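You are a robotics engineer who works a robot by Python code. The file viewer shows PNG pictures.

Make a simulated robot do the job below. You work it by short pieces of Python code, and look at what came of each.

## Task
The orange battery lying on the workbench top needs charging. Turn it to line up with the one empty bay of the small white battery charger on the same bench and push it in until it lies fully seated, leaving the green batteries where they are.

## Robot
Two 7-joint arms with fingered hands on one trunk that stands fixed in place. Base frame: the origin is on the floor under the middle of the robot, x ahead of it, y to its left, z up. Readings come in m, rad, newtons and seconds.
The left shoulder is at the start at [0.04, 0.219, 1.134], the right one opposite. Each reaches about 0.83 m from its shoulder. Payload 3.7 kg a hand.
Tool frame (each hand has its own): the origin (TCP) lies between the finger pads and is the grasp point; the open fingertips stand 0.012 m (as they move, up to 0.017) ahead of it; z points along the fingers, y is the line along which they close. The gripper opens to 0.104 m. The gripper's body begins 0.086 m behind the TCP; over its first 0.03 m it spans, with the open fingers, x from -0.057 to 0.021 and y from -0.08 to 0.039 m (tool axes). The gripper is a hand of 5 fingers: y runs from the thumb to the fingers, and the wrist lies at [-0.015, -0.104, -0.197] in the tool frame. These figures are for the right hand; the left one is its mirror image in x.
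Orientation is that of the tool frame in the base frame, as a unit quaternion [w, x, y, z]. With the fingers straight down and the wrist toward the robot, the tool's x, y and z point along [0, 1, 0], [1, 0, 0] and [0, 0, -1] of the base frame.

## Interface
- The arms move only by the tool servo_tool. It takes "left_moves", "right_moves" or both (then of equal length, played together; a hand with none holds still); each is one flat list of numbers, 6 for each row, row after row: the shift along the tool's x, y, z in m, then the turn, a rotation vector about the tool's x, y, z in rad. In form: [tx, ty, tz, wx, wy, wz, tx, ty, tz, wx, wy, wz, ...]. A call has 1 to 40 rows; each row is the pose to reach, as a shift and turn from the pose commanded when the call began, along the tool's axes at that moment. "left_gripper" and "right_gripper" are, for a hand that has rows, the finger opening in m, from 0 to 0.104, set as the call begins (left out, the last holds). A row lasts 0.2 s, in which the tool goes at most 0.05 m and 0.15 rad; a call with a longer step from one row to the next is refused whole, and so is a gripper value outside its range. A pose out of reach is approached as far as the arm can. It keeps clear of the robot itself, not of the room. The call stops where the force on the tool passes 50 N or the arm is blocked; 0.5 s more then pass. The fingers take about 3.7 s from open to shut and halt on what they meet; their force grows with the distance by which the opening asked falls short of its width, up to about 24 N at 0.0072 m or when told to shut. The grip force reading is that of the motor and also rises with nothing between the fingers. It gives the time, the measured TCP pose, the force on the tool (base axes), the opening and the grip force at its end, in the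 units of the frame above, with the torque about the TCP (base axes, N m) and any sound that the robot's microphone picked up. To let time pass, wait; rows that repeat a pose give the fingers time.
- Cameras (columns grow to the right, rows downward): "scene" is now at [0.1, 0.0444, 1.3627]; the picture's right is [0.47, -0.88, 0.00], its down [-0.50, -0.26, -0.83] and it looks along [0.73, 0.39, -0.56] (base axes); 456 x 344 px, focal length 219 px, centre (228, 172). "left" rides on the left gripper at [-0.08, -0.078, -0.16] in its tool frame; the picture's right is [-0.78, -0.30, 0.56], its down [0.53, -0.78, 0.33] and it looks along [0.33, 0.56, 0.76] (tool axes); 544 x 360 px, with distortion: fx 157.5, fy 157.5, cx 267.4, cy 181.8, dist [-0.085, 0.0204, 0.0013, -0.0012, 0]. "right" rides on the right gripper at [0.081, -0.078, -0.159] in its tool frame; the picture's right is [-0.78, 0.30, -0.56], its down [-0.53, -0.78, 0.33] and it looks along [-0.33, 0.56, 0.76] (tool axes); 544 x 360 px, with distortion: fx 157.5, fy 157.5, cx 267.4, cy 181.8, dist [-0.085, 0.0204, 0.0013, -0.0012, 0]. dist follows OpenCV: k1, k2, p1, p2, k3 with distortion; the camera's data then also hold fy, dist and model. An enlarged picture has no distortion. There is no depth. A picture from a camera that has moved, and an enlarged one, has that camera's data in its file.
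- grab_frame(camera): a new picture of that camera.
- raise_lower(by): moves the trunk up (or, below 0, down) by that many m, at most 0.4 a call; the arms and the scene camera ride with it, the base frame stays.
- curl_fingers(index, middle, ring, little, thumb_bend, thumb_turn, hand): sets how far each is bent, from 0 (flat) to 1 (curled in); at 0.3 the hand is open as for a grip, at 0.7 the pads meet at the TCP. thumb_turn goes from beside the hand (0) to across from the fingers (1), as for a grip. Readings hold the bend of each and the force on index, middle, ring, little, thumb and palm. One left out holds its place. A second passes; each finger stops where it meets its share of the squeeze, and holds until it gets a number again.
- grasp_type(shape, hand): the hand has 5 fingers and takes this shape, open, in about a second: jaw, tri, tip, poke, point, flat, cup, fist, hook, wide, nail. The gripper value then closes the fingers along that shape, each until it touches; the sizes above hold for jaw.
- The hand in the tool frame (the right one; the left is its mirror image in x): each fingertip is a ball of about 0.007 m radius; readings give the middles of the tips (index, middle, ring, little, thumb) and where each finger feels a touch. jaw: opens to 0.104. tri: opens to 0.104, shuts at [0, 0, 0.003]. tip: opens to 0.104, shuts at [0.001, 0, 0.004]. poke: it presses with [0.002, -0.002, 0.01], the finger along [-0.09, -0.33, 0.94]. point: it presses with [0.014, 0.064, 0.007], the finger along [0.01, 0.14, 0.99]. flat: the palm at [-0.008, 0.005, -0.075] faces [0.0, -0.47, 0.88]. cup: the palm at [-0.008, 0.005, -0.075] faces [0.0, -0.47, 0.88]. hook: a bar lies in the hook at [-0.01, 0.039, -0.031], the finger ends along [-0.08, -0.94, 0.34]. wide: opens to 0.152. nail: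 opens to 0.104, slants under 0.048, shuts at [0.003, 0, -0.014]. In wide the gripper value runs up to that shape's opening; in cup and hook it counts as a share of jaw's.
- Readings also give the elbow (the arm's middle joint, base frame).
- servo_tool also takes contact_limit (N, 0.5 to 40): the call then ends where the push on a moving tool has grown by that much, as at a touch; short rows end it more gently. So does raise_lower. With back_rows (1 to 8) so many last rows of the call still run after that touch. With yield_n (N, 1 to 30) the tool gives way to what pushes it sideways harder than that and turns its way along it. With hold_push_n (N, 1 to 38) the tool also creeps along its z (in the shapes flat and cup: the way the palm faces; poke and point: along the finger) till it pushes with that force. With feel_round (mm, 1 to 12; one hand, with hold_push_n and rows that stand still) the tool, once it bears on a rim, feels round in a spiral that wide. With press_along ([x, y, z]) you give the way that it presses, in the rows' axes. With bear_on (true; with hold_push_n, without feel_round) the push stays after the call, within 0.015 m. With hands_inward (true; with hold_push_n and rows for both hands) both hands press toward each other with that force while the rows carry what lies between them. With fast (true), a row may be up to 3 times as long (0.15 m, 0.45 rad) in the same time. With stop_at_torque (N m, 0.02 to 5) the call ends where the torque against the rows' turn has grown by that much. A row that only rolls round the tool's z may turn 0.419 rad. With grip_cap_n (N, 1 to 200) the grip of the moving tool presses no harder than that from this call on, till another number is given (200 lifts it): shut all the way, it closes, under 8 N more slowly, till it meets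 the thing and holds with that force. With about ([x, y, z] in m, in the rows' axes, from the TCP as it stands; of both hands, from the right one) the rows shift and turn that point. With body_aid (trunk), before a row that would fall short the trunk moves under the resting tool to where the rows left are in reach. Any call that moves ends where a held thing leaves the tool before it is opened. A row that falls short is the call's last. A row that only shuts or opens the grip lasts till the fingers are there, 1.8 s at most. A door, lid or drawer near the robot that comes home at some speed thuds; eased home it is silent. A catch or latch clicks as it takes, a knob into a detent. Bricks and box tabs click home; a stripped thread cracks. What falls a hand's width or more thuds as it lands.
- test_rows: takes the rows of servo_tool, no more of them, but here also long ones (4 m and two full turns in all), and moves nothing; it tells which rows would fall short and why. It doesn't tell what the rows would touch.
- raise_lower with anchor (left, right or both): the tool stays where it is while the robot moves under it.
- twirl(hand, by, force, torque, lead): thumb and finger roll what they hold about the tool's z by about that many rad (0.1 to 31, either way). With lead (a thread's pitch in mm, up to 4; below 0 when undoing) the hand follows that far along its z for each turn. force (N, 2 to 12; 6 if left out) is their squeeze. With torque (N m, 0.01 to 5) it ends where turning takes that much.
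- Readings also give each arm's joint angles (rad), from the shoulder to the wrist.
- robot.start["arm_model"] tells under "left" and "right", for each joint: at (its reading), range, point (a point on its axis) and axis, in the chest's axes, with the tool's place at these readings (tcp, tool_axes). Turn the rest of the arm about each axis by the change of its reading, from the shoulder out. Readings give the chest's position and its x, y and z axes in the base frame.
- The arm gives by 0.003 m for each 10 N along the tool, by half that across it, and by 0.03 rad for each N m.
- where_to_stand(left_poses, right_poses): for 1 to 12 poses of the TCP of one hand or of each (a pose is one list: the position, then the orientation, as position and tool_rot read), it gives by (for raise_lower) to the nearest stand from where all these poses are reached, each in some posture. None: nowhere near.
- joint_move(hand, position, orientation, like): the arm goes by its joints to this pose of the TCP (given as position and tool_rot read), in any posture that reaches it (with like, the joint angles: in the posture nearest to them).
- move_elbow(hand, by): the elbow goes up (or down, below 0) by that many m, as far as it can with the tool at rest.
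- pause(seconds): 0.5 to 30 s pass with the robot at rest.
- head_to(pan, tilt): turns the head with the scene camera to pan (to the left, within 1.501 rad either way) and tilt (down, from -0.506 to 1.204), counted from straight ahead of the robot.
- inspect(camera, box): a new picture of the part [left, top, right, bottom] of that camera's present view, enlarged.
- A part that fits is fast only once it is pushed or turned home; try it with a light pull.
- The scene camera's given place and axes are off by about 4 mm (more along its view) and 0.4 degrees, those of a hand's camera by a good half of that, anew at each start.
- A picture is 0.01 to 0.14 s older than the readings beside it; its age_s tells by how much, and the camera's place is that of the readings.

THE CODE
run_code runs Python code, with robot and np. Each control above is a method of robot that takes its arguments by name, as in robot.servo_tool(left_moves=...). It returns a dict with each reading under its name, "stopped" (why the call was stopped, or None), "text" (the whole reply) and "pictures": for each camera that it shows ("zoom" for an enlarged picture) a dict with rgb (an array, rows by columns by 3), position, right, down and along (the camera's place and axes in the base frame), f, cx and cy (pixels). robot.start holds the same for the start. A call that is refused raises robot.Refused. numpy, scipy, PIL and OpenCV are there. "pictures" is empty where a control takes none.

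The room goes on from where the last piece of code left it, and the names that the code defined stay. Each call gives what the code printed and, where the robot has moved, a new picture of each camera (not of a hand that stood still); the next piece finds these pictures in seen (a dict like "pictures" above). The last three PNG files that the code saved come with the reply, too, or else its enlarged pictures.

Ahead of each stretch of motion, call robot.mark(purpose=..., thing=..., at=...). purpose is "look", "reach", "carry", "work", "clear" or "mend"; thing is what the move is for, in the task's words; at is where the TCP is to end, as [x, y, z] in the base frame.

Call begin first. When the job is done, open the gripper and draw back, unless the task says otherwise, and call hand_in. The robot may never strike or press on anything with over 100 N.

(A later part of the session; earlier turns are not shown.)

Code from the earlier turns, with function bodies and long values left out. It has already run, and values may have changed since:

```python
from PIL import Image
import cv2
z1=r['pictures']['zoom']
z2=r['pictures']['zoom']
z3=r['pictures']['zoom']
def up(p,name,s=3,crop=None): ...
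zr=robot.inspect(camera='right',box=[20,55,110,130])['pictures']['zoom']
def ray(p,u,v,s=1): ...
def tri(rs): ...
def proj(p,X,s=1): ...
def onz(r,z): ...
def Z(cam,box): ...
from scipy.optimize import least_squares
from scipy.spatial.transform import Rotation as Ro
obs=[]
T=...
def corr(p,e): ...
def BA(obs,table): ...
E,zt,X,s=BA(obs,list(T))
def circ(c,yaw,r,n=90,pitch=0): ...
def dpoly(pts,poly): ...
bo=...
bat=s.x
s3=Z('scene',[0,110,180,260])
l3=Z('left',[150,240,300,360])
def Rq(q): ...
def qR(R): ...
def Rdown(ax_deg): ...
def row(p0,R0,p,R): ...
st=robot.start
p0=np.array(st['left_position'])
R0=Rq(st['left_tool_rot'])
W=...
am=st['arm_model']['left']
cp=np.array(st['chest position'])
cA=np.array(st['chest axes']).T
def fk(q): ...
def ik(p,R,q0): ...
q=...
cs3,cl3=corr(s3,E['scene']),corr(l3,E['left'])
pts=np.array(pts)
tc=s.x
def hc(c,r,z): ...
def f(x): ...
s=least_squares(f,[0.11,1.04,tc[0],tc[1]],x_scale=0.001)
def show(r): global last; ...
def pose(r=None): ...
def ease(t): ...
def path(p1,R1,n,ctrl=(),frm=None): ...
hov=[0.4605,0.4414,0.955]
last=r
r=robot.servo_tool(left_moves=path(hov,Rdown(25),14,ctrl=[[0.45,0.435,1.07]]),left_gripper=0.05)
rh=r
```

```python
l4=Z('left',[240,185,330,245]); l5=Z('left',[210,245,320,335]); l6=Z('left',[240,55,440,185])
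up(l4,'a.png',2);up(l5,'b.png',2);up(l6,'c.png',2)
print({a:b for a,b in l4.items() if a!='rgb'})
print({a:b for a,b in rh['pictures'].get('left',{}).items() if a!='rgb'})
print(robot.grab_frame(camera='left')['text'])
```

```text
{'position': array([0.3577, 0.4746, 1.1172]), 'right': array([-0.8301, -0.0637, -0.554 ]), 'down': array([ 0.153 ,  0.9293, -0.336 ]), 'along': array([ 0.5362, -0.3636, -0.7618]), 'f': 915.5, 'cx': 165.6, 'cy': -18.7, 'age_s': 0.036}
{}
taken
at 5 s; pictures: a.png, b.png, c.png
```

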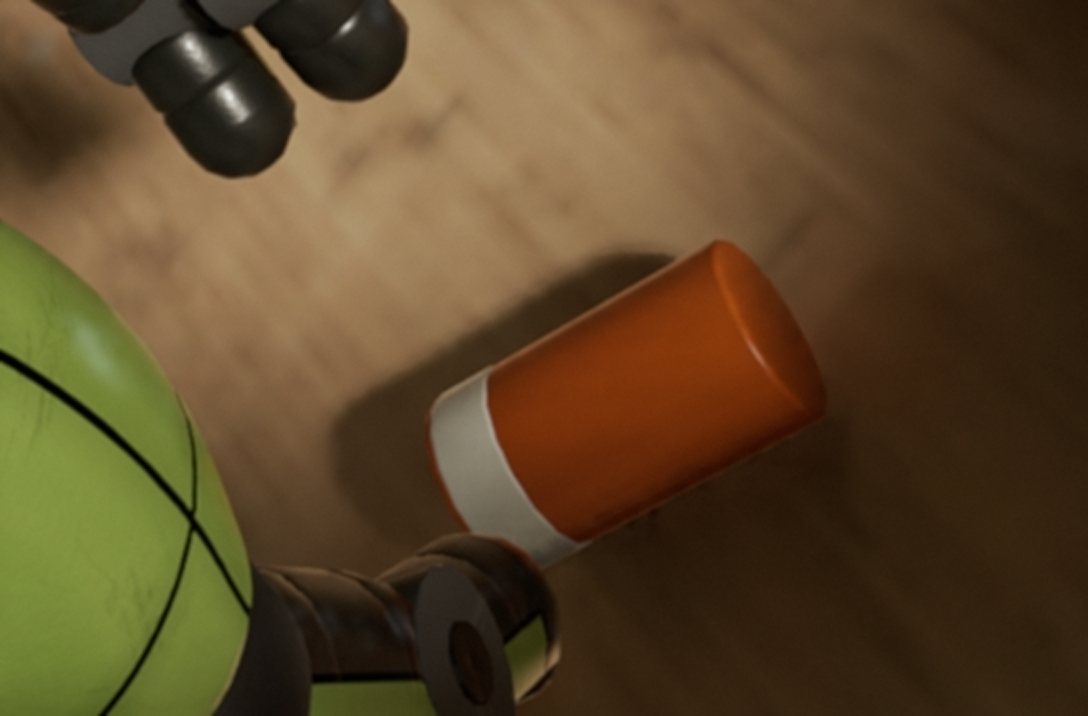

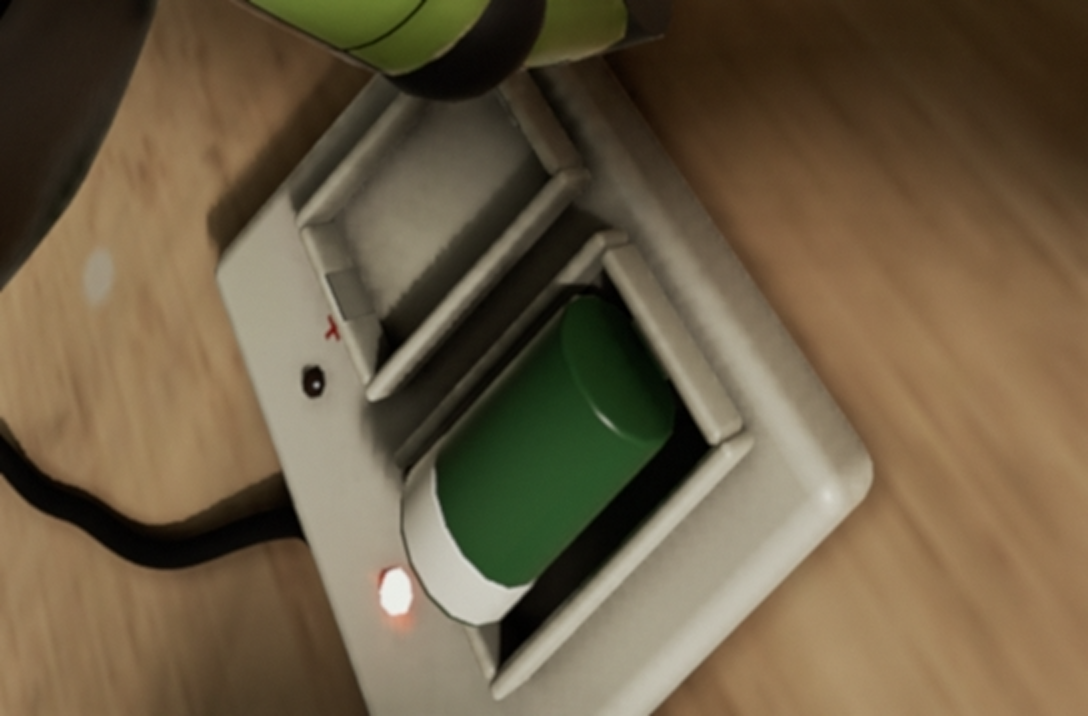

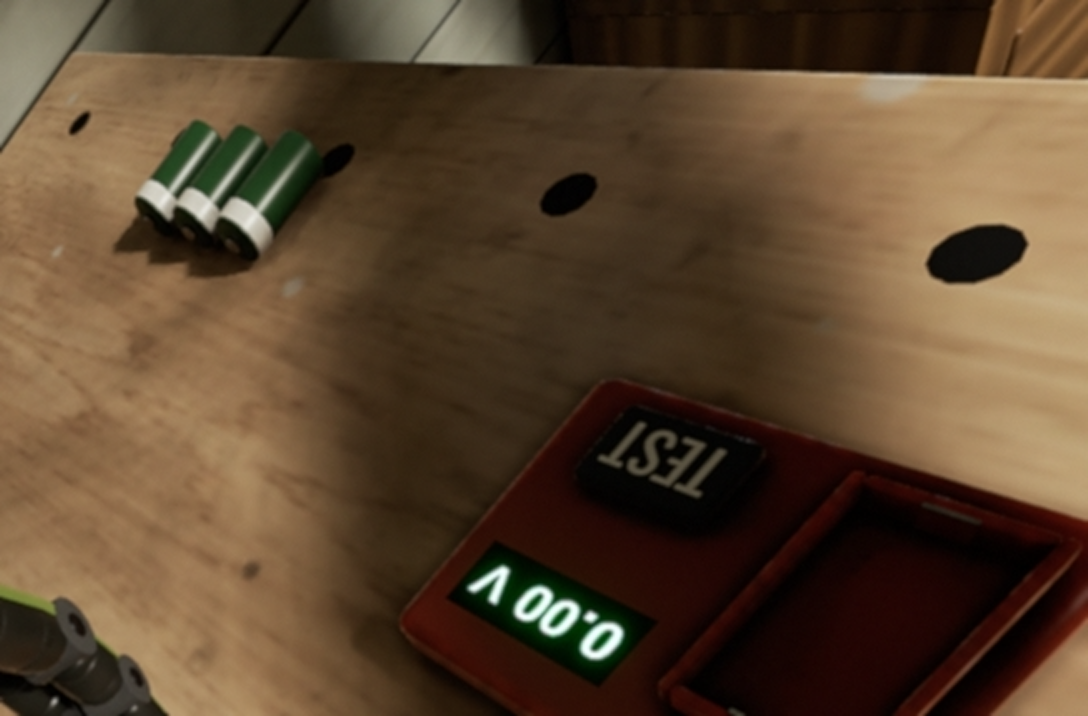

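```python
obs2=[o for o in obs if o[0] not in('FL','FR','NL','NR','batnear')]
for k,uv in {'h1':(977,253.5),'h2':(569,194.5),'h3':(337,160),'h5':(80,123),'sp1':(251,570),'sp2':(292,288),'sp3':(58,251)}.items(): obs2.append((k,'left',l6,uv,2,1.5))
obs2+=[('LED','left',l5,(313,381),2,3),('sp4','left',l5,(98,277),2,2),('sp4','scene',z1,(1065,69),3,2),('sp4','right',z2,(354,101),1,1)]
obs2+=[('knot','left',l4,(424,133),2,4),('knot','scene',z1,(1235,762),3,4),('knot','right',zr,(968,632),2,4),('knot','left',z3,(838,208),2,4)]
# contact plate top corners
obs2+=[('pl','scene',z1,(711,264),3,2),('pl','right',zr,(398,58),2,2),('pl','left',l5,(346,322),2,2),('pr','scene',z1,(764,255),3,2),('pr','right',zr,(463,71),2,2),('pr','left',l5,(325,275),2,2)]
E,zt,X,s=BA(obs2,list(T)+['sp4','knot'])
print(E)
for k in X: print(k,X[k])
print([(o[0],o[1],s.fun[18+2*i:20+2*i].round(1).tolist()) for i,o in enumerate(obs2)])
cz1,czr,cz3=corr(z1,E['scene']),corr(zr,E['right']),corr(z3,E['left']);cl4=corr(l4,E['left']);cl5=corr(l5,E['left'])
bo2=[(c,)+b[1:] for c,b in zip([cz1,cz1,czr,czr,cz3,cz3],bo)]+[(cl4,2,-1,[(720,240),(765,277),(805,340),(826,400),(815,416),(760,360),(725,295)]),(cl4,2,1,[(427,420),(436,470),(462,525)])]
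def f(x):
    c=np.array([x[0],x[1],x[5]]);a=np.array([np.cos(x[2]),np.sin(x[2]),0])
    return np.concatenate([dpoly(pts,proj(p,circ(c+sg*a*x[4]/2,x[2],x[3]),s)) for p,s,sg,pts in bo2])
s=least_squares(f,list(bat)+[zt+0.013],x_scale=[.001,.001,.02,.001,.001,.001]);print(s.x,np.degrees(s.x[2]),s.fun.round(1));bat2=s.x
p,R=pose()
tips=np.array(last['left_fingertips'])@R.T+p
print(proj(cl4,tips,2),proj(l4,tips,2))
```

```text
cost 14.995937839436118 zt 0.879157356358481 +- 0.0019214104927509246
{'scene': array([ 0.0017, -0.0027,  0.0072,  0.003 ,  0.005 , -0.0041]), 'right': array([ 0.0034,  0.0013,  0.0037,  0.0033,  0.0011, -0.0006]), 'left': array([ 0.0014,  0.0001, -0.0007,  0.004 , -0.0031,  0.0044])}
LED [0.5589 0.5568 0.9027]
h1 [0.2668 0.2787 0.8792]
h2 [0.3516 0.1939 0.8792]
h3 [0.4364 0.1092 0.8792]
h4 [0.5218 0.0241 0.8792]
h5 [ 0.6065 -0.0609  0.8792]
knot [0.5046 0.392  0.8791]
pl [0.5446 0.5421 0.9103]
pr [0.5513 0.5348 0.9109]
sp1 [0.4773 0.3145 0.8792]
sp2 [0.4584 0.1751 0.8791]
sp3 [0.61   0.0541 0.8791]
sp4 [0.6689 0.5587 0.8791]
[('LED', 'scene', [-0.1, -0.1]), ('LED', 'right', [-0.1, 0.1]), ('LED', 'left', [0.2, -0.4]), ('h1', 'scene', [0.1, -0.2]), ('h1', 'right', [0.6, -0.2]), ('h1', 'left', [0.1, 0.3]), ('h2', 'scene', [-0.0, -0.1]), ('h2', 'right', [0.3, 0.3]), ('h2', 'left', [-0.3, 0.1]), ('h3', 'scene', [0.2, 0.2]), ('h3', 'right', [-0.4, 0.3]), ('h3', 'left', [0.0, 0.4]), ('h4', 'scene', [0.0, -0.1]), ('h4', 'right', [0.0, 0.3]), ('h4', 'left', [-0.1, 0.0]), ('h5', 'right', [0.2, 0.8]), ('h5', 'left', [-0.3, 0.4]), ('sp1', 'scene', [0.0, 0.1]), ('sp1', 'right', [0.0, 0.1]), ('sp1', 'left', [0.7, -0.3]), ('sp2', 'scene', [-0.4, -0.2]), ('sp2', 'right', [0.8, -0.4]), ('sp2', 'left', [-0.1, 0.3]), ('sp3', 'scene', [0.2, -0.1]), ('sp3', 'right', [-0.6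, -0.1]), ('sp3', 'left', [0.6, 0.2]), ('h1', 'left', [0.6, 0.3]), ('h2', 'left', [0.2, 0.0]), ('h3', 'left', [-0.8, 0.2]), ('h5', 'left', [-0.6, -0.2]), ('sp1', 'left', [0.0, 0.7]), ('sp2', 'left', [0.5, -0.5]), ('sp3', 'left', [-0.6, 0.1]), ('LED', 'left', [0.1, 0.2]), ('sp4', 'left', [-0.0, -0.4]), ('sp4', 'scene', [0.2, -0.2]), ('sp4', 'right', [-0.7, -0.3]), ('knot', 'left', [0.3, -0.5]), ('knot', 'scene', [0.0, 0.3]), ('knot', 'right', [-0.3, 0.1]), ('knot', 'left', [-1.4, -0.8]), ('pl', 'scene', [0.0, 0.4]), ('pl', 'right', [-0.0, -0.3]), ('pl', 'left', [-0.2, -0.1]), ('pr', 'scene', [-0.2, -0.0]), ('pr', 'right', [0.2, -0.1]), ('pr', 'left', [0.1, -0.0])]
[0.464  0.4385 0.4372 0.0126 0.0461 0.8913] 25.04843458054187 [0.3 0.9 0.9 1.9 1.9 1.  1.  0.4 0.9 0.2 3.  1.5 0.9 2.1 1.1 3.9 0.3 2.8
 0.9 0.4 0.9 1.8 4.4 5.2 0.7 2.4 2.  4.1 0.7 1.9 2.6 2.9 0.7 0.9 2.9 1.1
 3.2 3.5 2.7 0.3 0.3]
[[ 359.9943   49.3118]
 [ 243.4781  128.1883]
 [-200.2017  428.4559]
 [-350.7732  486.1652]
 [ 485.0393  632.9299]] [[ 366.3253   43.4696]
 [ 248.7233  122.0268]
 [-193.6226  422.334 ]
 [-345.0485  479.7466]
 [ 491.3872  629.1249]]
at 5 s; pictures: none, as the robot has not moved
```

```python
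def rect(p,c,yaw,z,hx=0.045,hy=0.03,res=0.0001,grid=True):
    a=np.array([np.cos(yaw),np.sin(yaw),0]);b=np.array([np.sin(yaw),-np.cos(yaw),0])
    u=np.arange(-hy,hy,res);v=np.arange(hx,-hx,-res)
    U,V=np.meshgrid(u,v);Xw=np.array([c[0],c[1],z])+U.reshape(-1,1)*b+V.reshape(-1,1)*a
    uv=proj(p,Xw).astype(np.float32)
    im=cv2.remap(p['rgb'],uv[:,0].reshape(U.shape),uv[:,1].reshape(U.shape),cv2.INTER_CUBIC).copy()
    if grid:
        for i in np.arange(-0.1,0.1,0.005):
            for j in np.arange(-0.1,0.1,0.005):
                cv2.circle(im,(int(round((i+hy)/res)),int(round((hx-j)/res))),2 if abs(i)<1e-6 or abs(j)<1e-6 else 1,(0,255,255),-1)
    return im
bc=[0.5285,0.519];by=np.radians(45)
Image.fromarray(np.hstack([rect(p,bc,by,0.9106,hy=0.025) for p in (cz1,czr,cz3,cl5)])).save('a.png')
go=[(cz1,3,-1,[(465,398),(410,422),(393,465),(520,412),(545,455)]),(cz1,3,1,[(465,256),(410,280),(525,277),(396,305)]),(czr,2,-1,[(10,102),(90,120),(160,158),(188,195)]),(cl5,2,-1,[(580,296),(562,335),(575,380),(605,420),(650,442),(673,420)]),(cl5,2,1,[(402,500),(405,545),(430,598),(470,624)])]
def f(x):
    c=np.array([x[0],x[1],x[3]]);a=np.array([np.cos(x[2]),np.sin(x[2]),0])
    return np.concatenate([dpoly(pts,proj(p,circ(c+sg*a*x[4]/2,x[2],x[5]),s)) for p,s,sg,pts in go])
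s=least_squares(f,[0.493,0.554,0.8,0.912,0.047,0.0126],x_scale=[.001,.001,.02,.001,.001,.001]);print(s.x,np.degrees(s.x[2]),s.fun.round(1));grn=s.x
a=np.array([np.cos(by),np.sin(by)]);b=np.array([np.sin(by),-np.cos(by)])
print((grn[:2]-bc)@a,(grn[:2]-bc)@b)
```

```text
[0.4922 0.5519 0.7937 0.914  0.0455 0.0127] 45.47726470364741 [0.  0.4 3.1 1.6 0.4 1.1 0.8 1.1 0.9 0.5 0.5 0.6 1.2 0.4 0.1 1.9 0.8 2.6
 0.9 1.1 0.7 1.2 1.3]
-0.0023590992617458974 -0.04891130045799364
at 5 s; pictures: a.png
```

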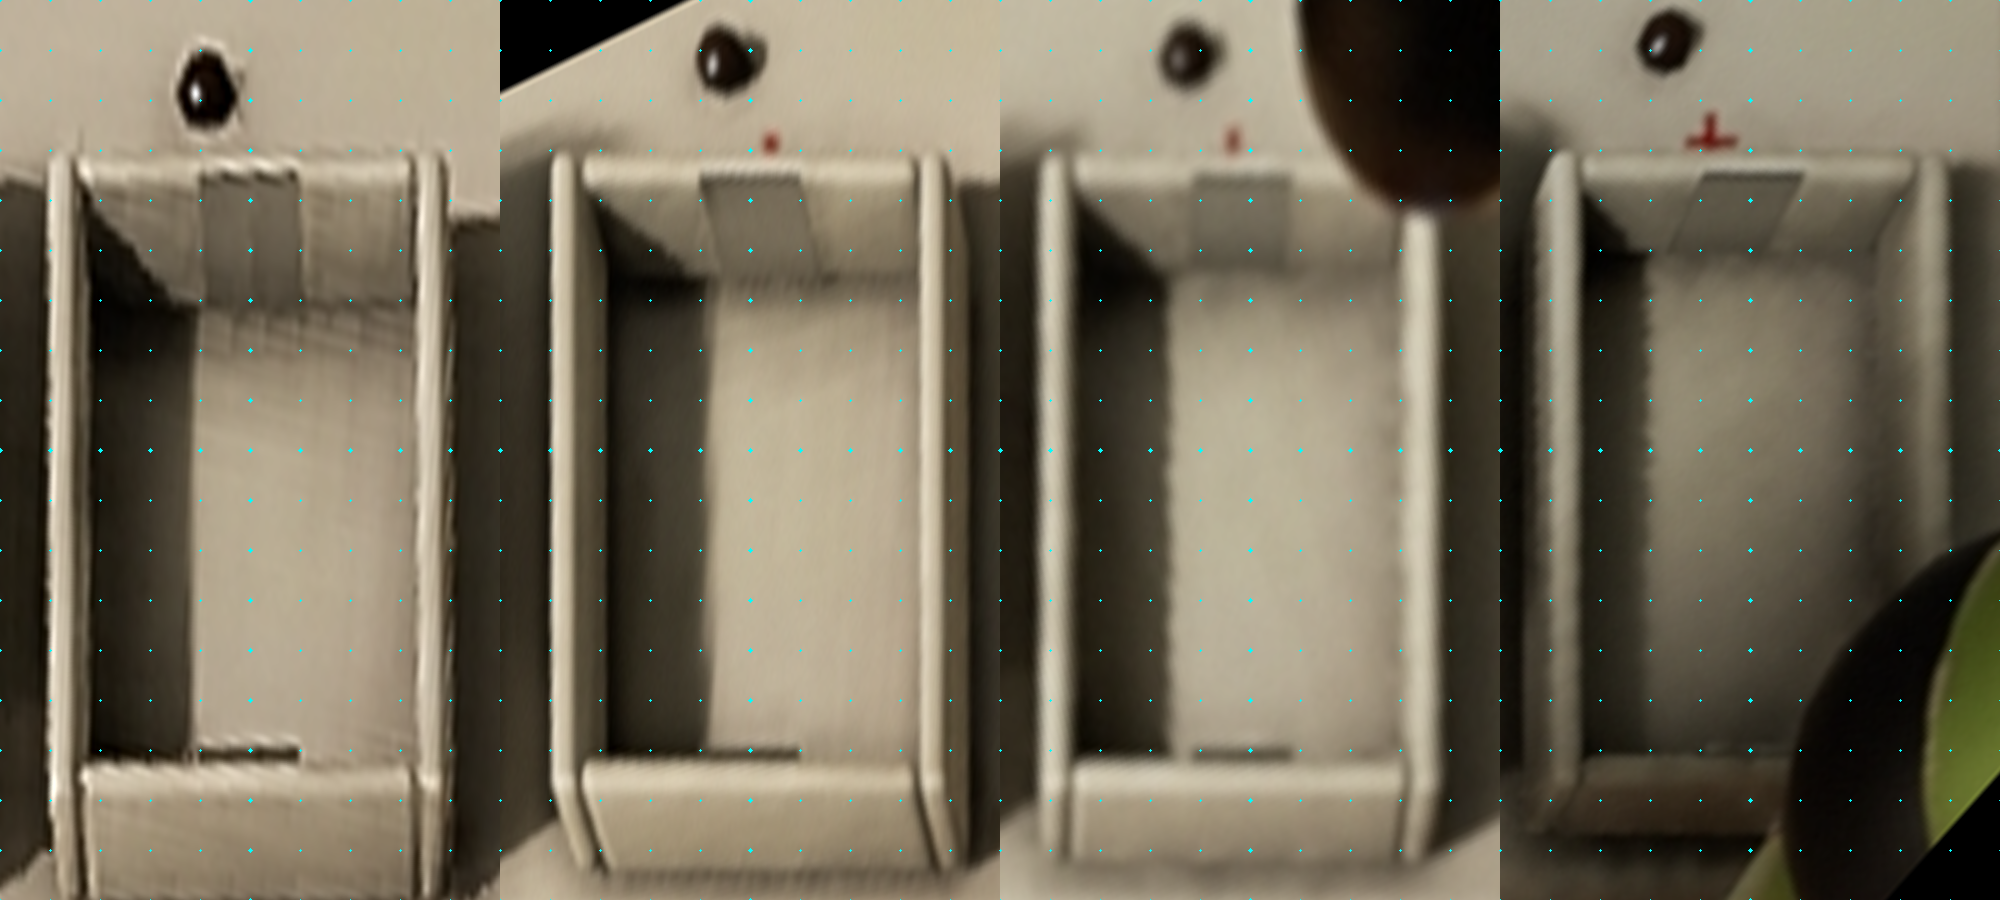

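```python
g=[0.4642,0.4386,0.899]
robot.mark(purpose='reach',thing='orange battery',at=g)
r=robot.servo_tool(left_moves=path(g,Rdown(25),7),left_gripper=0.04);show(r)
l7=Z('left',[225,165,315,240]);s7=Z('scene',[130,175,206,232])
up(l7,'a.png',2);up(s7,'b.png',2)
```

```text
stopped None
time_s: 6.5
left_position: [0.4621, 0.4395, 0.8987]
left_tool_rot: [-0.003, 0.977, 0.214, 0.0]
left_contact_force: [1.0, 0.5, -0.2]
left_moment: [-0.03, 0.0, -0.05]
left_grip_width: 0.0392
left_grip_force: 0.0
left_shape: tri
left_bend: [0.54, 0.55, 0.95, 0.96, 0.56, 1.0]
left_finger forces: [0.0, 0.1, 0.1, 0.1, 0.0, 0.0]
left_fingertips: [[-0.0087, 0.0269, 0.004], [0.008, 0.0271, 0.0037], [0.026, -0.007, -0.0556], [0.0366, -0.0081, -0.0604], [0.0007, -0.0282, 0.0027]]
left_joint angles: [0.702, 1.131, -0.401, 1.333, 1.742, -1.545, -1.127]
left_elbow: [0.1447, 0.5015, 1.0392]
left joints allow a turn about the tool's z of: [1.92, -3.84]
chest position: [0.0021, 0.0029, 1.1338]
at 6 s; pictures: scene, left, a.png, b.png
```

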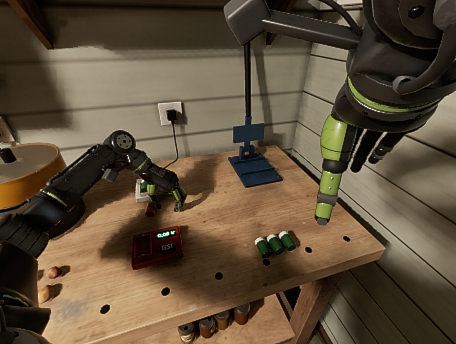

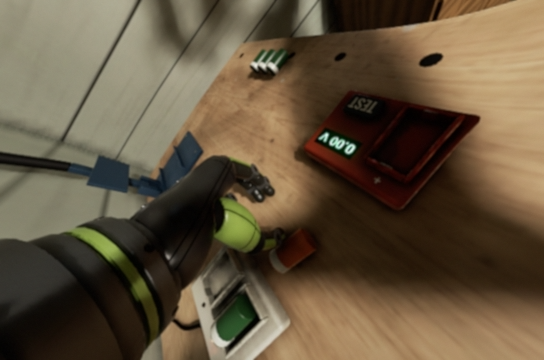

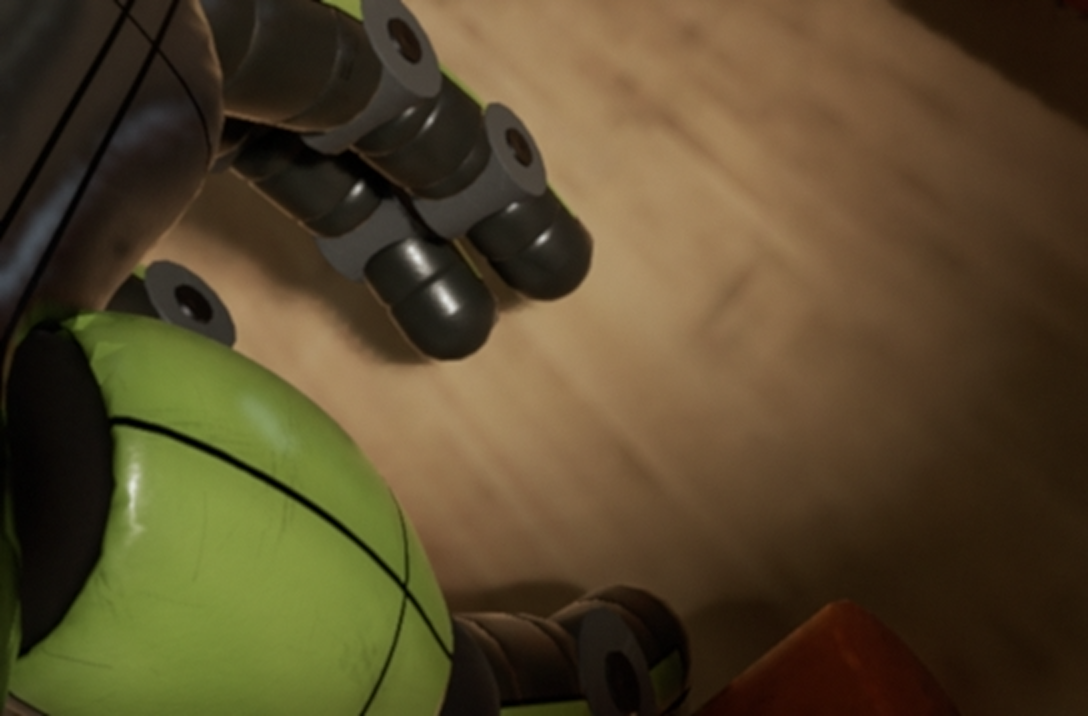

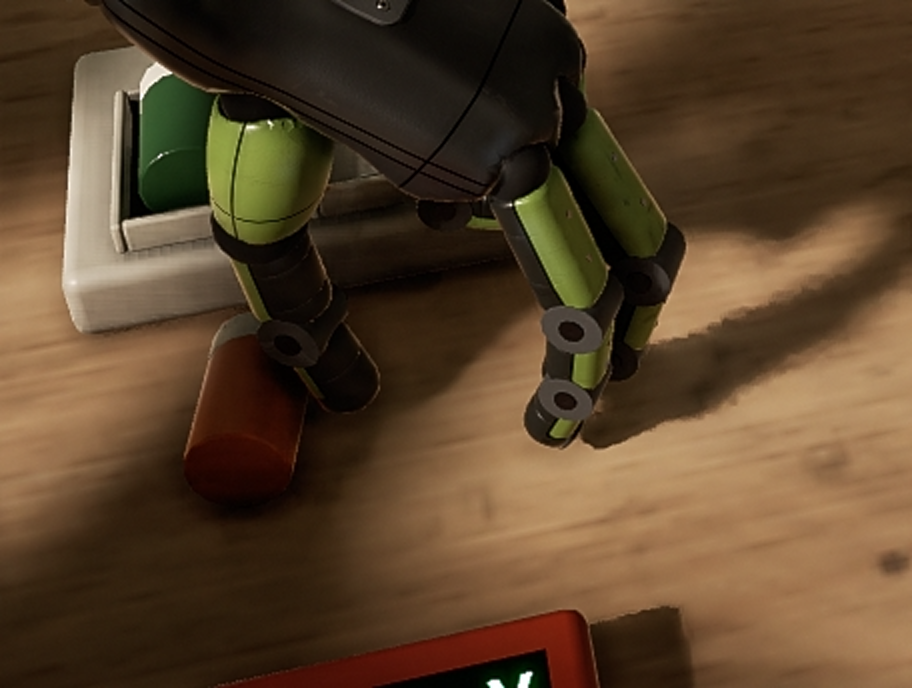

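```python
import time
l8=Z('left',[245,205,335,285]);s8=Z('scene',[120,175,196,232])
time.sleep(2)
s9=Z('scene',[120,175,196,232]);r8=Z('right',[0,60,100,140])
up(l8,'a.png',2);Image.fromarray(np.hstack([cv2.resize(p['rgb'],None,fx=2,fy=2,interpolation=cv2.INTER_CUBIC) for p in (s8,s9)])).save('b.png');up(r8,'c.png',2)
print(s8['position'],s8['along'],z1['position'],z1['along'])
```

```text
[0.1011 0.0446 1.3626] [ 0.7315  0.3846 -0.563 ] [0.1    0.0444 1.3627] [ 0.7318  0.3851 -0.5623]
at 6 s; pictures: a.png, b.png, c.png
```

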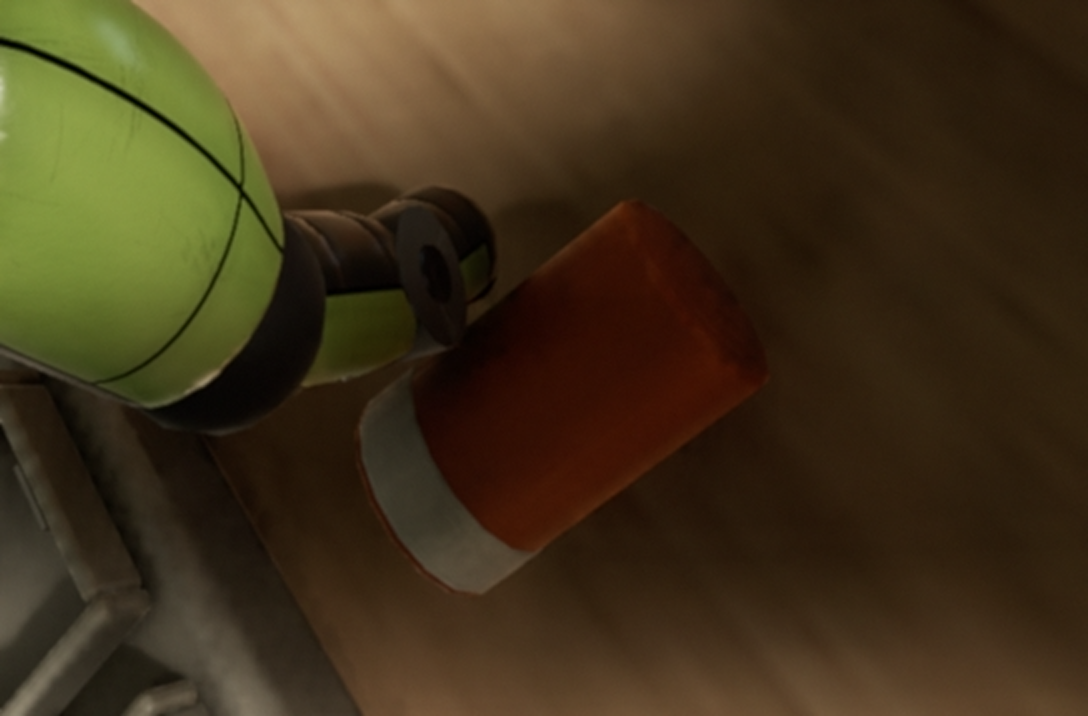

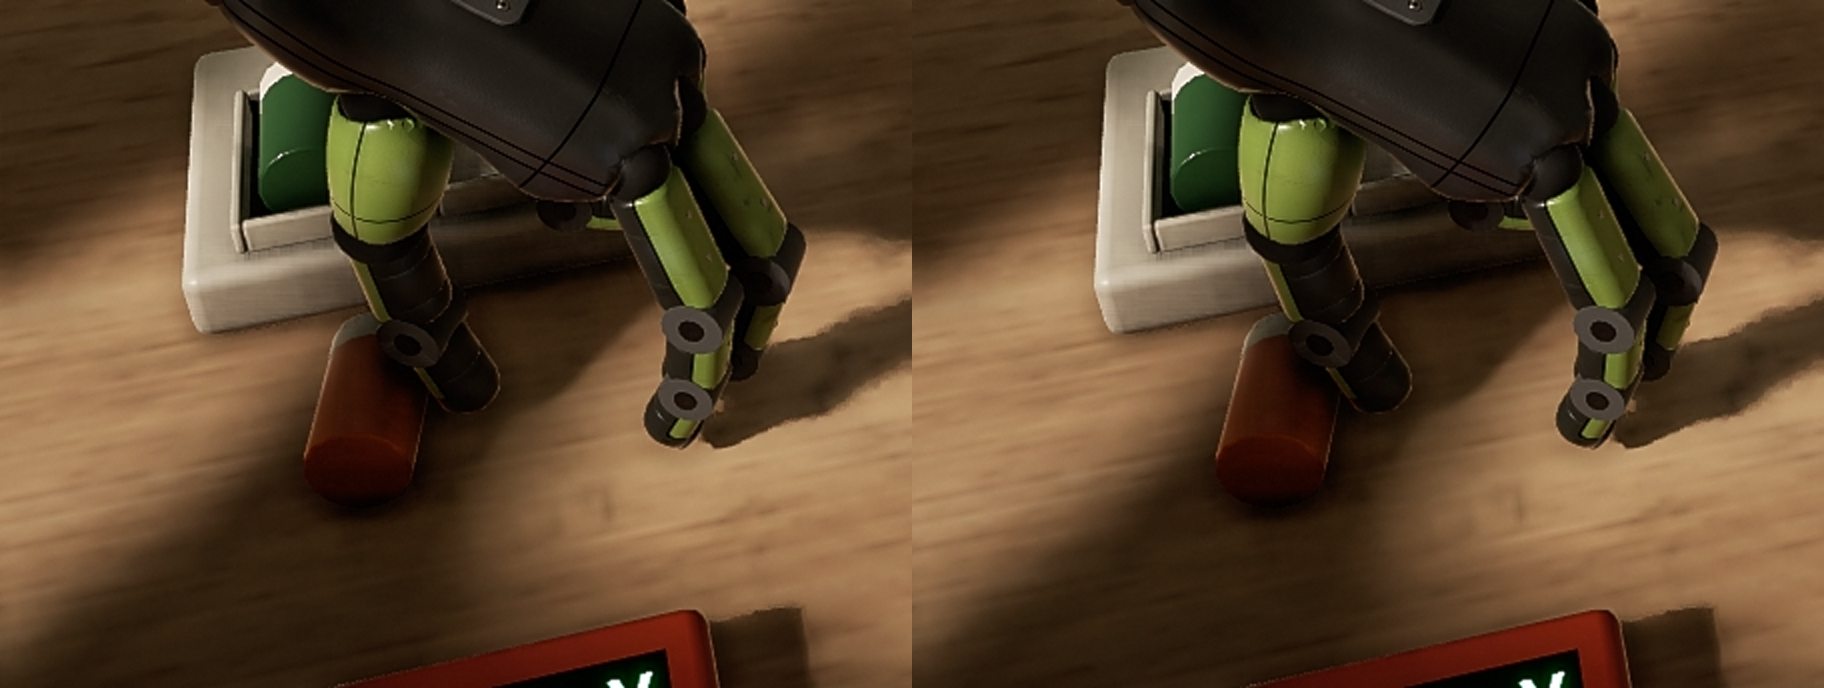

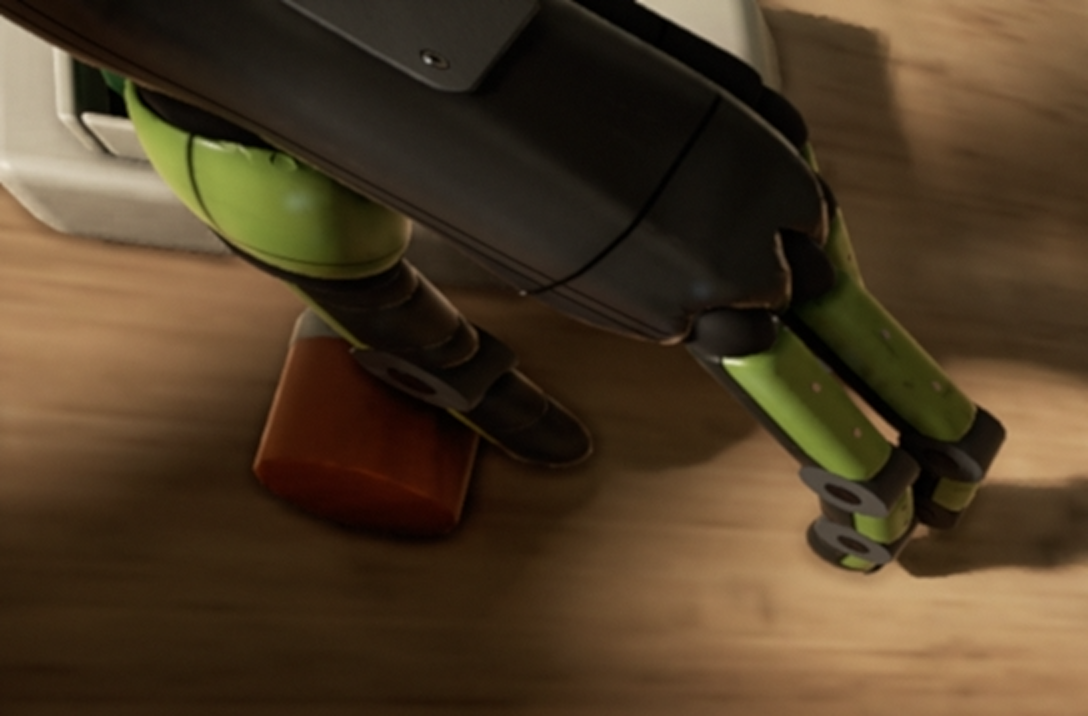

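```python
cl8,cs8,cr8=corr(l8,E['left']),corr(s8,E['scene']),corr(r8,E['right'])
bo3=[(cl8,2,-1,[(632,199),(680,230),(730,290),(765,355),(762,385),(700,335),(650,265)]),(cl8,2,1,[(358,440),(370,500),(410,555),(465,595)]),
(cs8,2,-1,[(305,466),(320,445),(358,436),(395,445),(412,473),(395,497),(360,505),(322,494)]),(cs8,2,1,[(368,314),(340,330)]),
(cr8,2,-1,[(254,470),(290,458),(370,470),(440,500),(455,525),(400,535),(320,517)])]
def f(x):
    c=np.array([x[0],x[1],x[5]]);a=np.array([np.cos(x[2]),np.sin(x[2]),0])
    return np.concatenate([dpoly(pts,proj(p,circ(c+sg*a*x[4]/2,x[2],x[3]),s)) for p,s,sg,pts in bo3])
s=least_squares(f,[0.43,0.48,0.5,0.0127,0.046,zt+0.013],x_scale=[.001,.001,.02,.001,.001,.001]);print(s.x,np.degrees(s.x[2]),s.fun.round(1));bat3=s.x
def drawcyl(p,x,name,s=2,pitch=0):
    im=cv2.resize(p['rgb'],None,fx=s,fy=s,interpolation=cv2.INTER_CUBIC)
    im=(255*(im/255.)**0.6).astype(np.uint8)
    c=np.array([x[0],x[1],x[5]]);a=np.array([np.cos(x[2])*np.cos(pitch),np.sin(x[2])*np.cos(pitch),np.sin(pitch)])
    for sg in(-1,1):
        for u,v in proj(p,circ(c+sg*a*x[4]/2,x[2],x[3],60,pitch),s): cv2.circle(im,(int(round(u)),int(round(v))),1,(0,255,255),-1)
    Image.fromarray(im).save(name)
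drawcyl(cl8,bat3,'a.png');drawcyl(cs8,bat3,'b.png')
p,R=pose();print(R.T@(bat3[[0,1,5]]-p))
```

```text
[0.4362 0.481  0.61   0.0128 0.0459 0.8909] 34.95267809451736 [0.2 0.3 0.5 0.3 0.8 1.8 2.8 0.6 3.1 1.5 0.9 2.3 4.2 4.1 0.2 1.5 0.  1.4
 1.7 4.8 2.  3.9 3.4 4.8 4.8 1.1 1.6 0.2]
[-0.0062 -0.0485  0.008 ]
at 6 s; pictures: a.png, b.png
```

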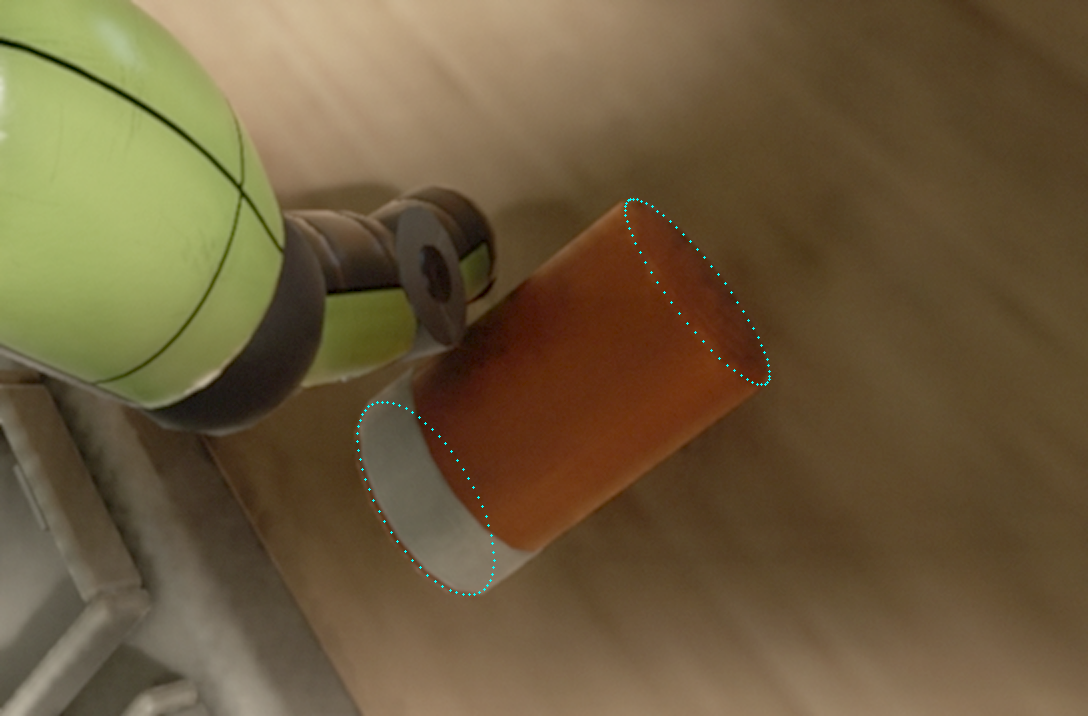

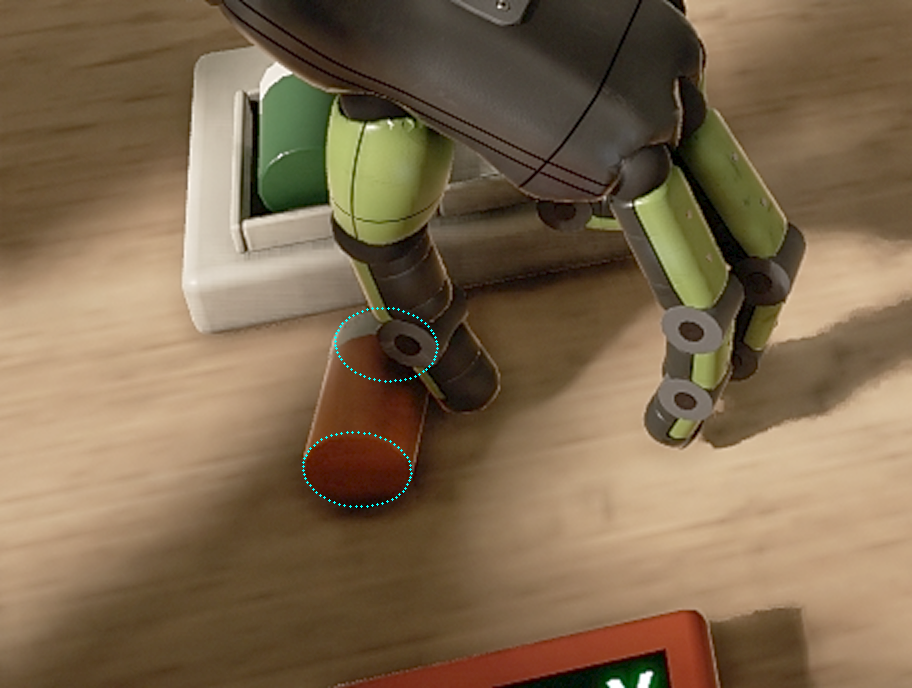

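```python
p,R=pose()
t=np.array([0.4362,0.481,0.928])
rows=path(t,Rdown(34.7),10,ctrl=[p+0.003*R[:,1]+[0,0,0.03],p+[0,0,0.058],[t[0],t[1],0.952]])
print(np.array(rows).reshape(-1,6))
robot.mark(purpose='mend',thing='orange battery',at=t.tolist())
r=robot.servo_tool(left_moves=rows);show(r)
l9=Z('left',[235,180,325,250]);s9=Z('scene',[120,175,196,232])
drawcyl(corr(l9,E['left']),bat3,'a.png');drawcyl(corr(s9,E['scene']),bat3,'b.png')
```

```text
[[ 0.      0.0003 -0.0029 -0.0001 -0.     -0.0043]
 [-0.      0.0006 -0.0112 -0.0005 -0.0002 -0.0167]
 [-0.0002 -0.0003 -0.0232 -0.0012 -0.0004 -0.0359]
 [-0.0007 -0.005  -0.0356 -0.002  -0.0006 -0.0602]
 [-0.0019 -0.0147 -0.0443 -0.0029 -0.0009 -0.0872]
 [-0.0035 -0.0277 -0.0469 -0.0038 -0.0012 -0.1141]
 [-0.0049 -0.0395 -0.0436 -0.0046 -0.0014 -0.1384]
 [-0.0058 -0.0464 -0.0371 -0.0052 -0.0016 -0.1577]
 [-0.0061 -0.0485 -0.0313 -0.0056 -0.0017 -0.1701]
 [-0.0061 -0.0487 -0.029  -0.0057 -0.0018 -0.1744]]
stopped None
time_s: 8.9
left_position: [0.437, 0.4821, 0.9303]
left_tool_rot: [0.001, 0.954, 0.298, 0.002]
left_contact_force: [-0.6, 0.4, 0.3]
left_moment: [-0.02, -0.06, -0.01]
left_grip_width: 0.0392
left_grip_force: 0.0
left_shape: tri
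left_bend: [0.54, 0.55, 0.95, 0.96, 0.56, 1.0]
left_finger forces: [0.0, 0.1, 0.0, 0.0, 0.1, 0.0]
left_fingertips: [[-0.0087, 0.0269, 0.004], [0.008, 0.0271, 0.0037], [0.026, -0.007, -0.0556], [0.0366, -0.0081, -0.0604], [0.0007, -0.0282, 0.0027]]
left_joint angles: [0.585, 1.314, -0.333, 1.379, 1.866, -1.454, -1.044]
left_elbow: [0.1033, 0.5222, 1.0753]
left joints allow a turn about the tool's z of: [1.92, -4.189]
chest position: [0.0018, 0.0031, 1.1335]
at 9 s; pictures: scene, left, a.png, b.png
```

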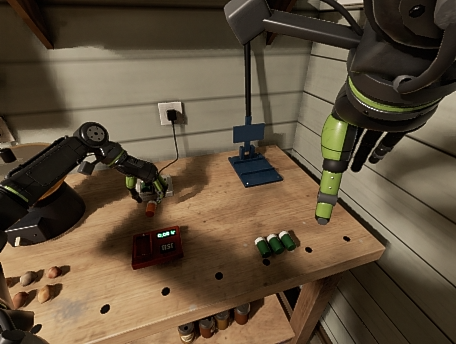

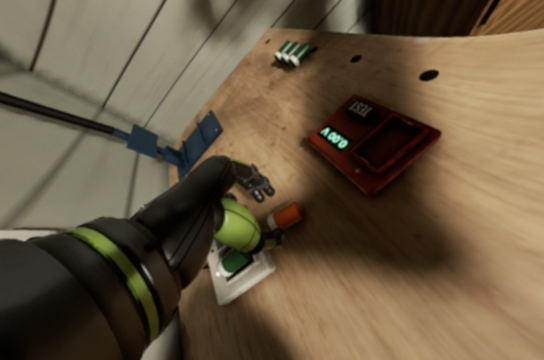

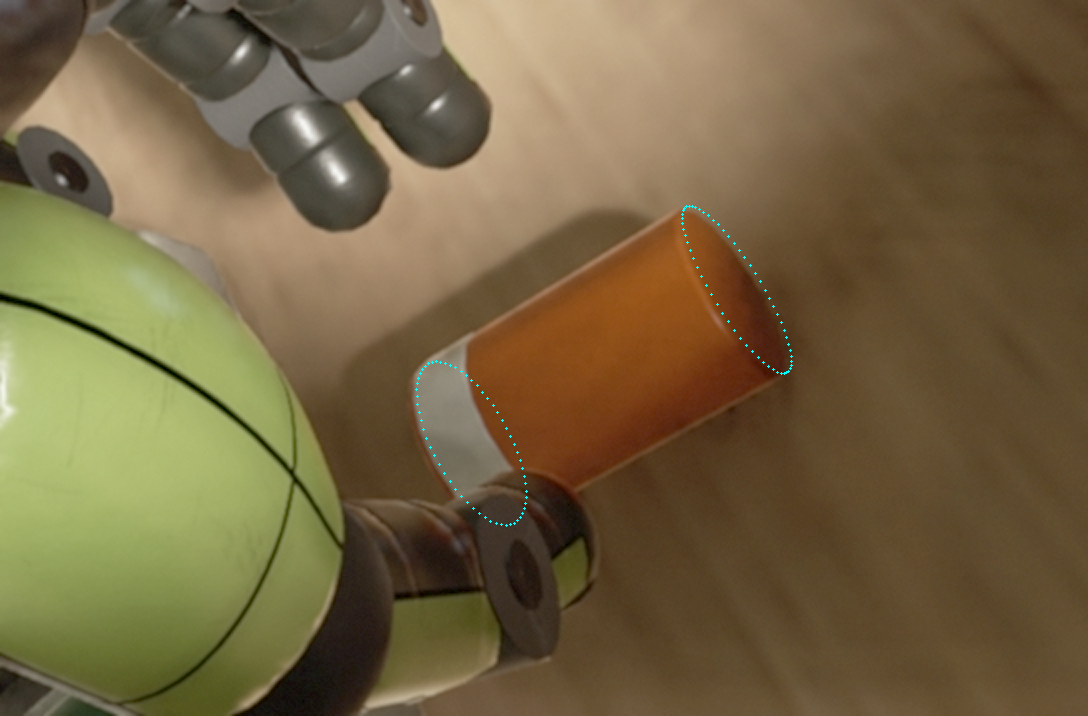

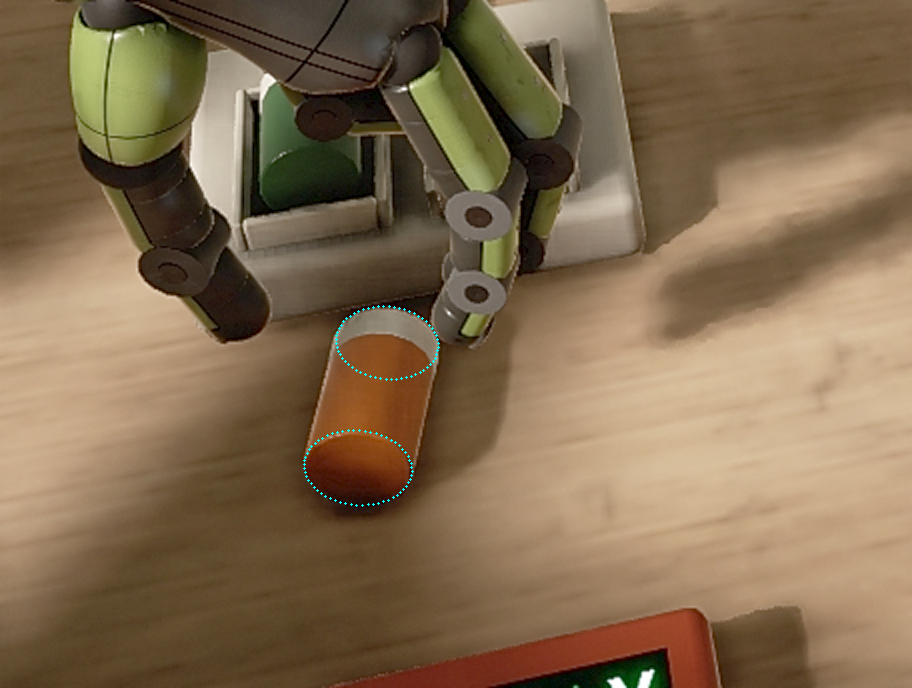

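```python
p,R=pose()
robot.mark(purpose='reach',thing='orange battery',at=[0.4364,0.4812,0.8985])
r=robot.servo_tool(left_moves=path(p+[-0.0004,-0.0006,-0.0308],R,5));show(r)
l10=Z('left',[235,180,325,250]);s10=Z('scene',[120,175,196,232])
drawcyl(corr(l10,E['left']),bat3,'a.png');drawcyl(corr(s10,E['scene']),bat3,'b.png')
```

```text
stopped None
time_s: 10.1
left_position: [0.4352, 0.4792, 0.8986]
left_tool_rot: [0.001, 0.954, 0.298, 0.001]
left_contact_force: [-0.7, 0.2, 0.7]
left_moment: [0.01, -0.01, 0.02]
left_grip_width: 0.0392
left_grip_force: 0.0
left_shape: tri
left_bend: [0.54, 0.55, 0.95, 0.96, 0.56, 1.0]
left_finger forces: [0.0, 0.0, 0.0, 0.0, 0.0, 0.0]
left_fingertips: [[-0.0087, 0.0269, 0.004], [0.008, 0.0271, 0.0037], [0.026, -0.007, -0.0556], [0.0366, -0.0081, -0.0604], [0.0007, -0.0282, 0.0027]]
left_joint angles: [0.494, 1.309, -0.33, 1.384, 1.876, -1.379, -1.084]
left_elbow: [0.0973, 0.5276, 1.0625]
left joints allow a turn about the tool's z of: [1.92, -0.873]
chest position: [0.0017, 0.0031, 1.1335]
at 10 s; pictures: scene, left, a.png, b.png
```

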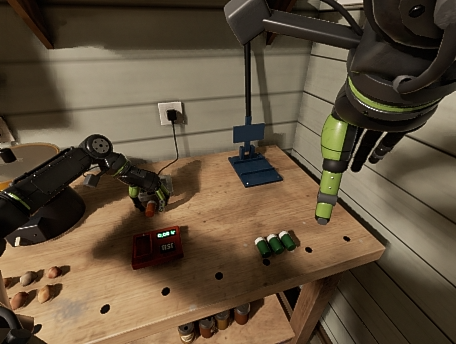

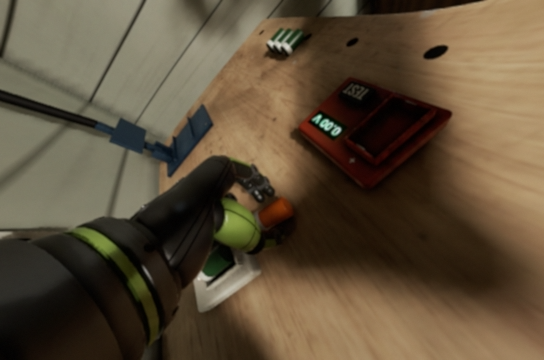

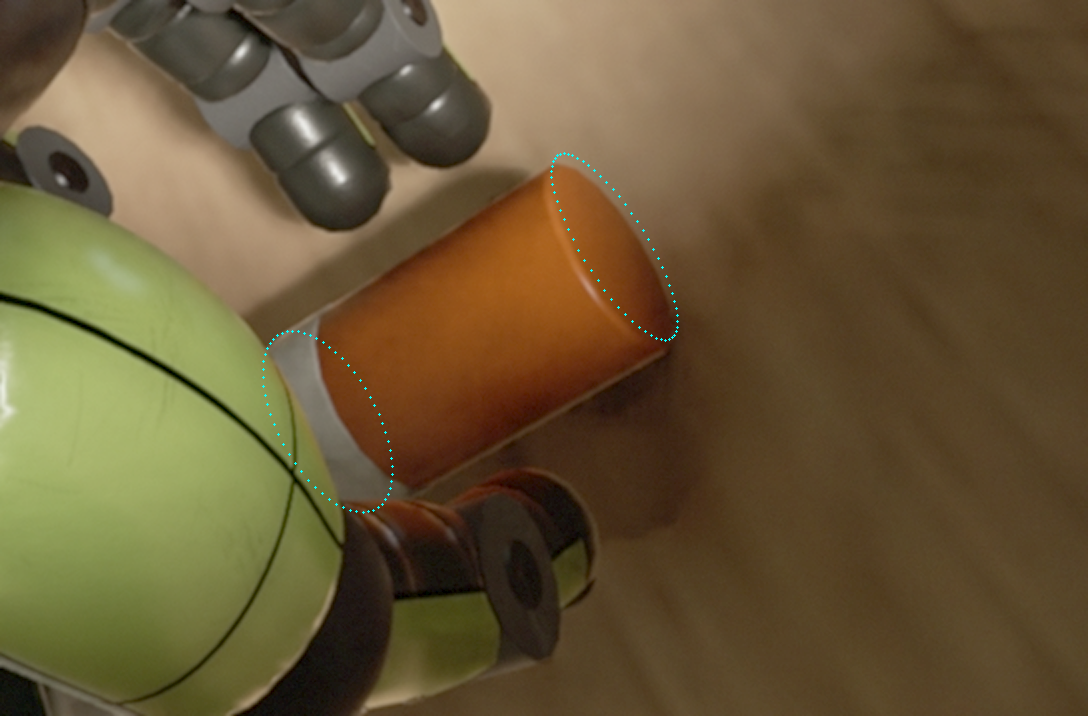

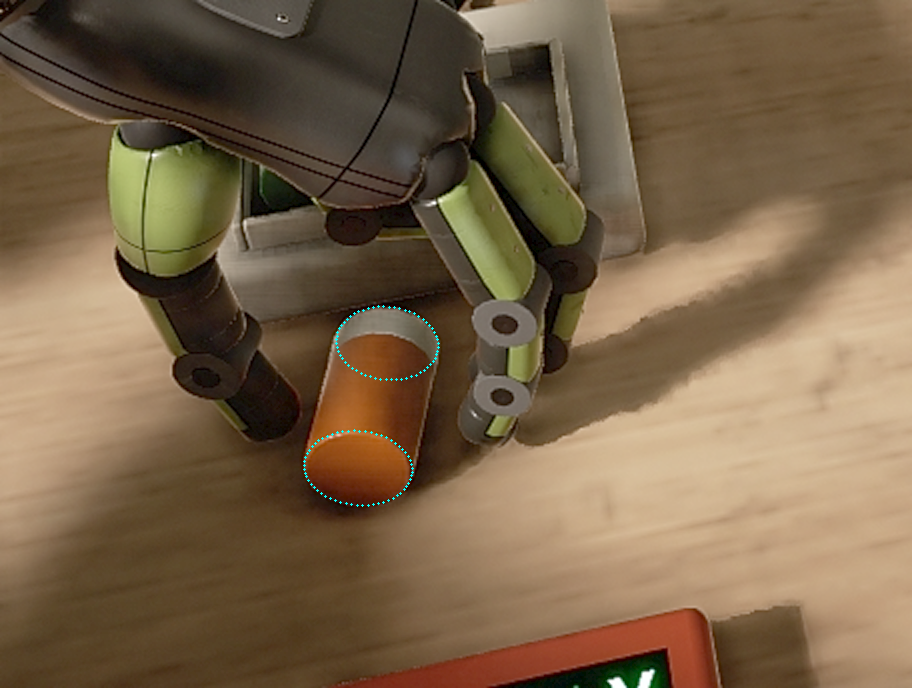

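```python
r=robot.servo_tool(left_moves=[0]*6,left_gripper=0.0,grip_cap_n=9);show(r)
l11=Z('left',[235,180,325,250]);s11=Z('scene',[120,175,196,232])
drawcyl(corr(l11,E['left']),bat3,'a.png');drawcyl(corr(s11,E['scene']),bat3,'b.png')
```

```text
stopped None
time_s: 11.8
left_position: [0.4353, 0.4793, 0.8991]
left_tool_rot: [0.001, 0.954, 0.298, 0.002]
left_contact_force: [0.1, 0.5, -0.8]
left_mean force: [0.02, -0.02, 0.34]
left_moment: [-0.05, 0.01, -0.01]
left_grip_width: 0.0192
left_grip_force: 9.4
left_shape: tri
left_bend: [0.61, 0.62, 0.98, 0.99, 0.63, 1.0]
left_finger forces: [5.2, 3.6, 0.0, 0.0, 8.8, 0.0]
left_fingertips: [[-0.0089, 0.0162, 0.0034], [0.0087, 0.0182, 0.0036], [0.0249, -0.007, -0.0595], [0.0365, -0.0083, -0.065], [-0.0004, -0.0185, 0.0027]]
left_touch: [[-0.0091, 0.0124, 0.0043], [0.0085, 0.0122, 0.0029], -, -, [0.0001, -0.0113, 0.0032]]
left_joint angles: [0.496, 1.309, -0.33, 1.384, 1.876, -1.379, -1.082]
left_elbow: [0.0973, 0.5276, 1.0625]
left joints allow a turn about the tool's z of: [1.92, -0.873]
chest position: [0.0018, 0.0031, 1.1335]
at 12 s; pictures: scene, left, a.png, b.png
```

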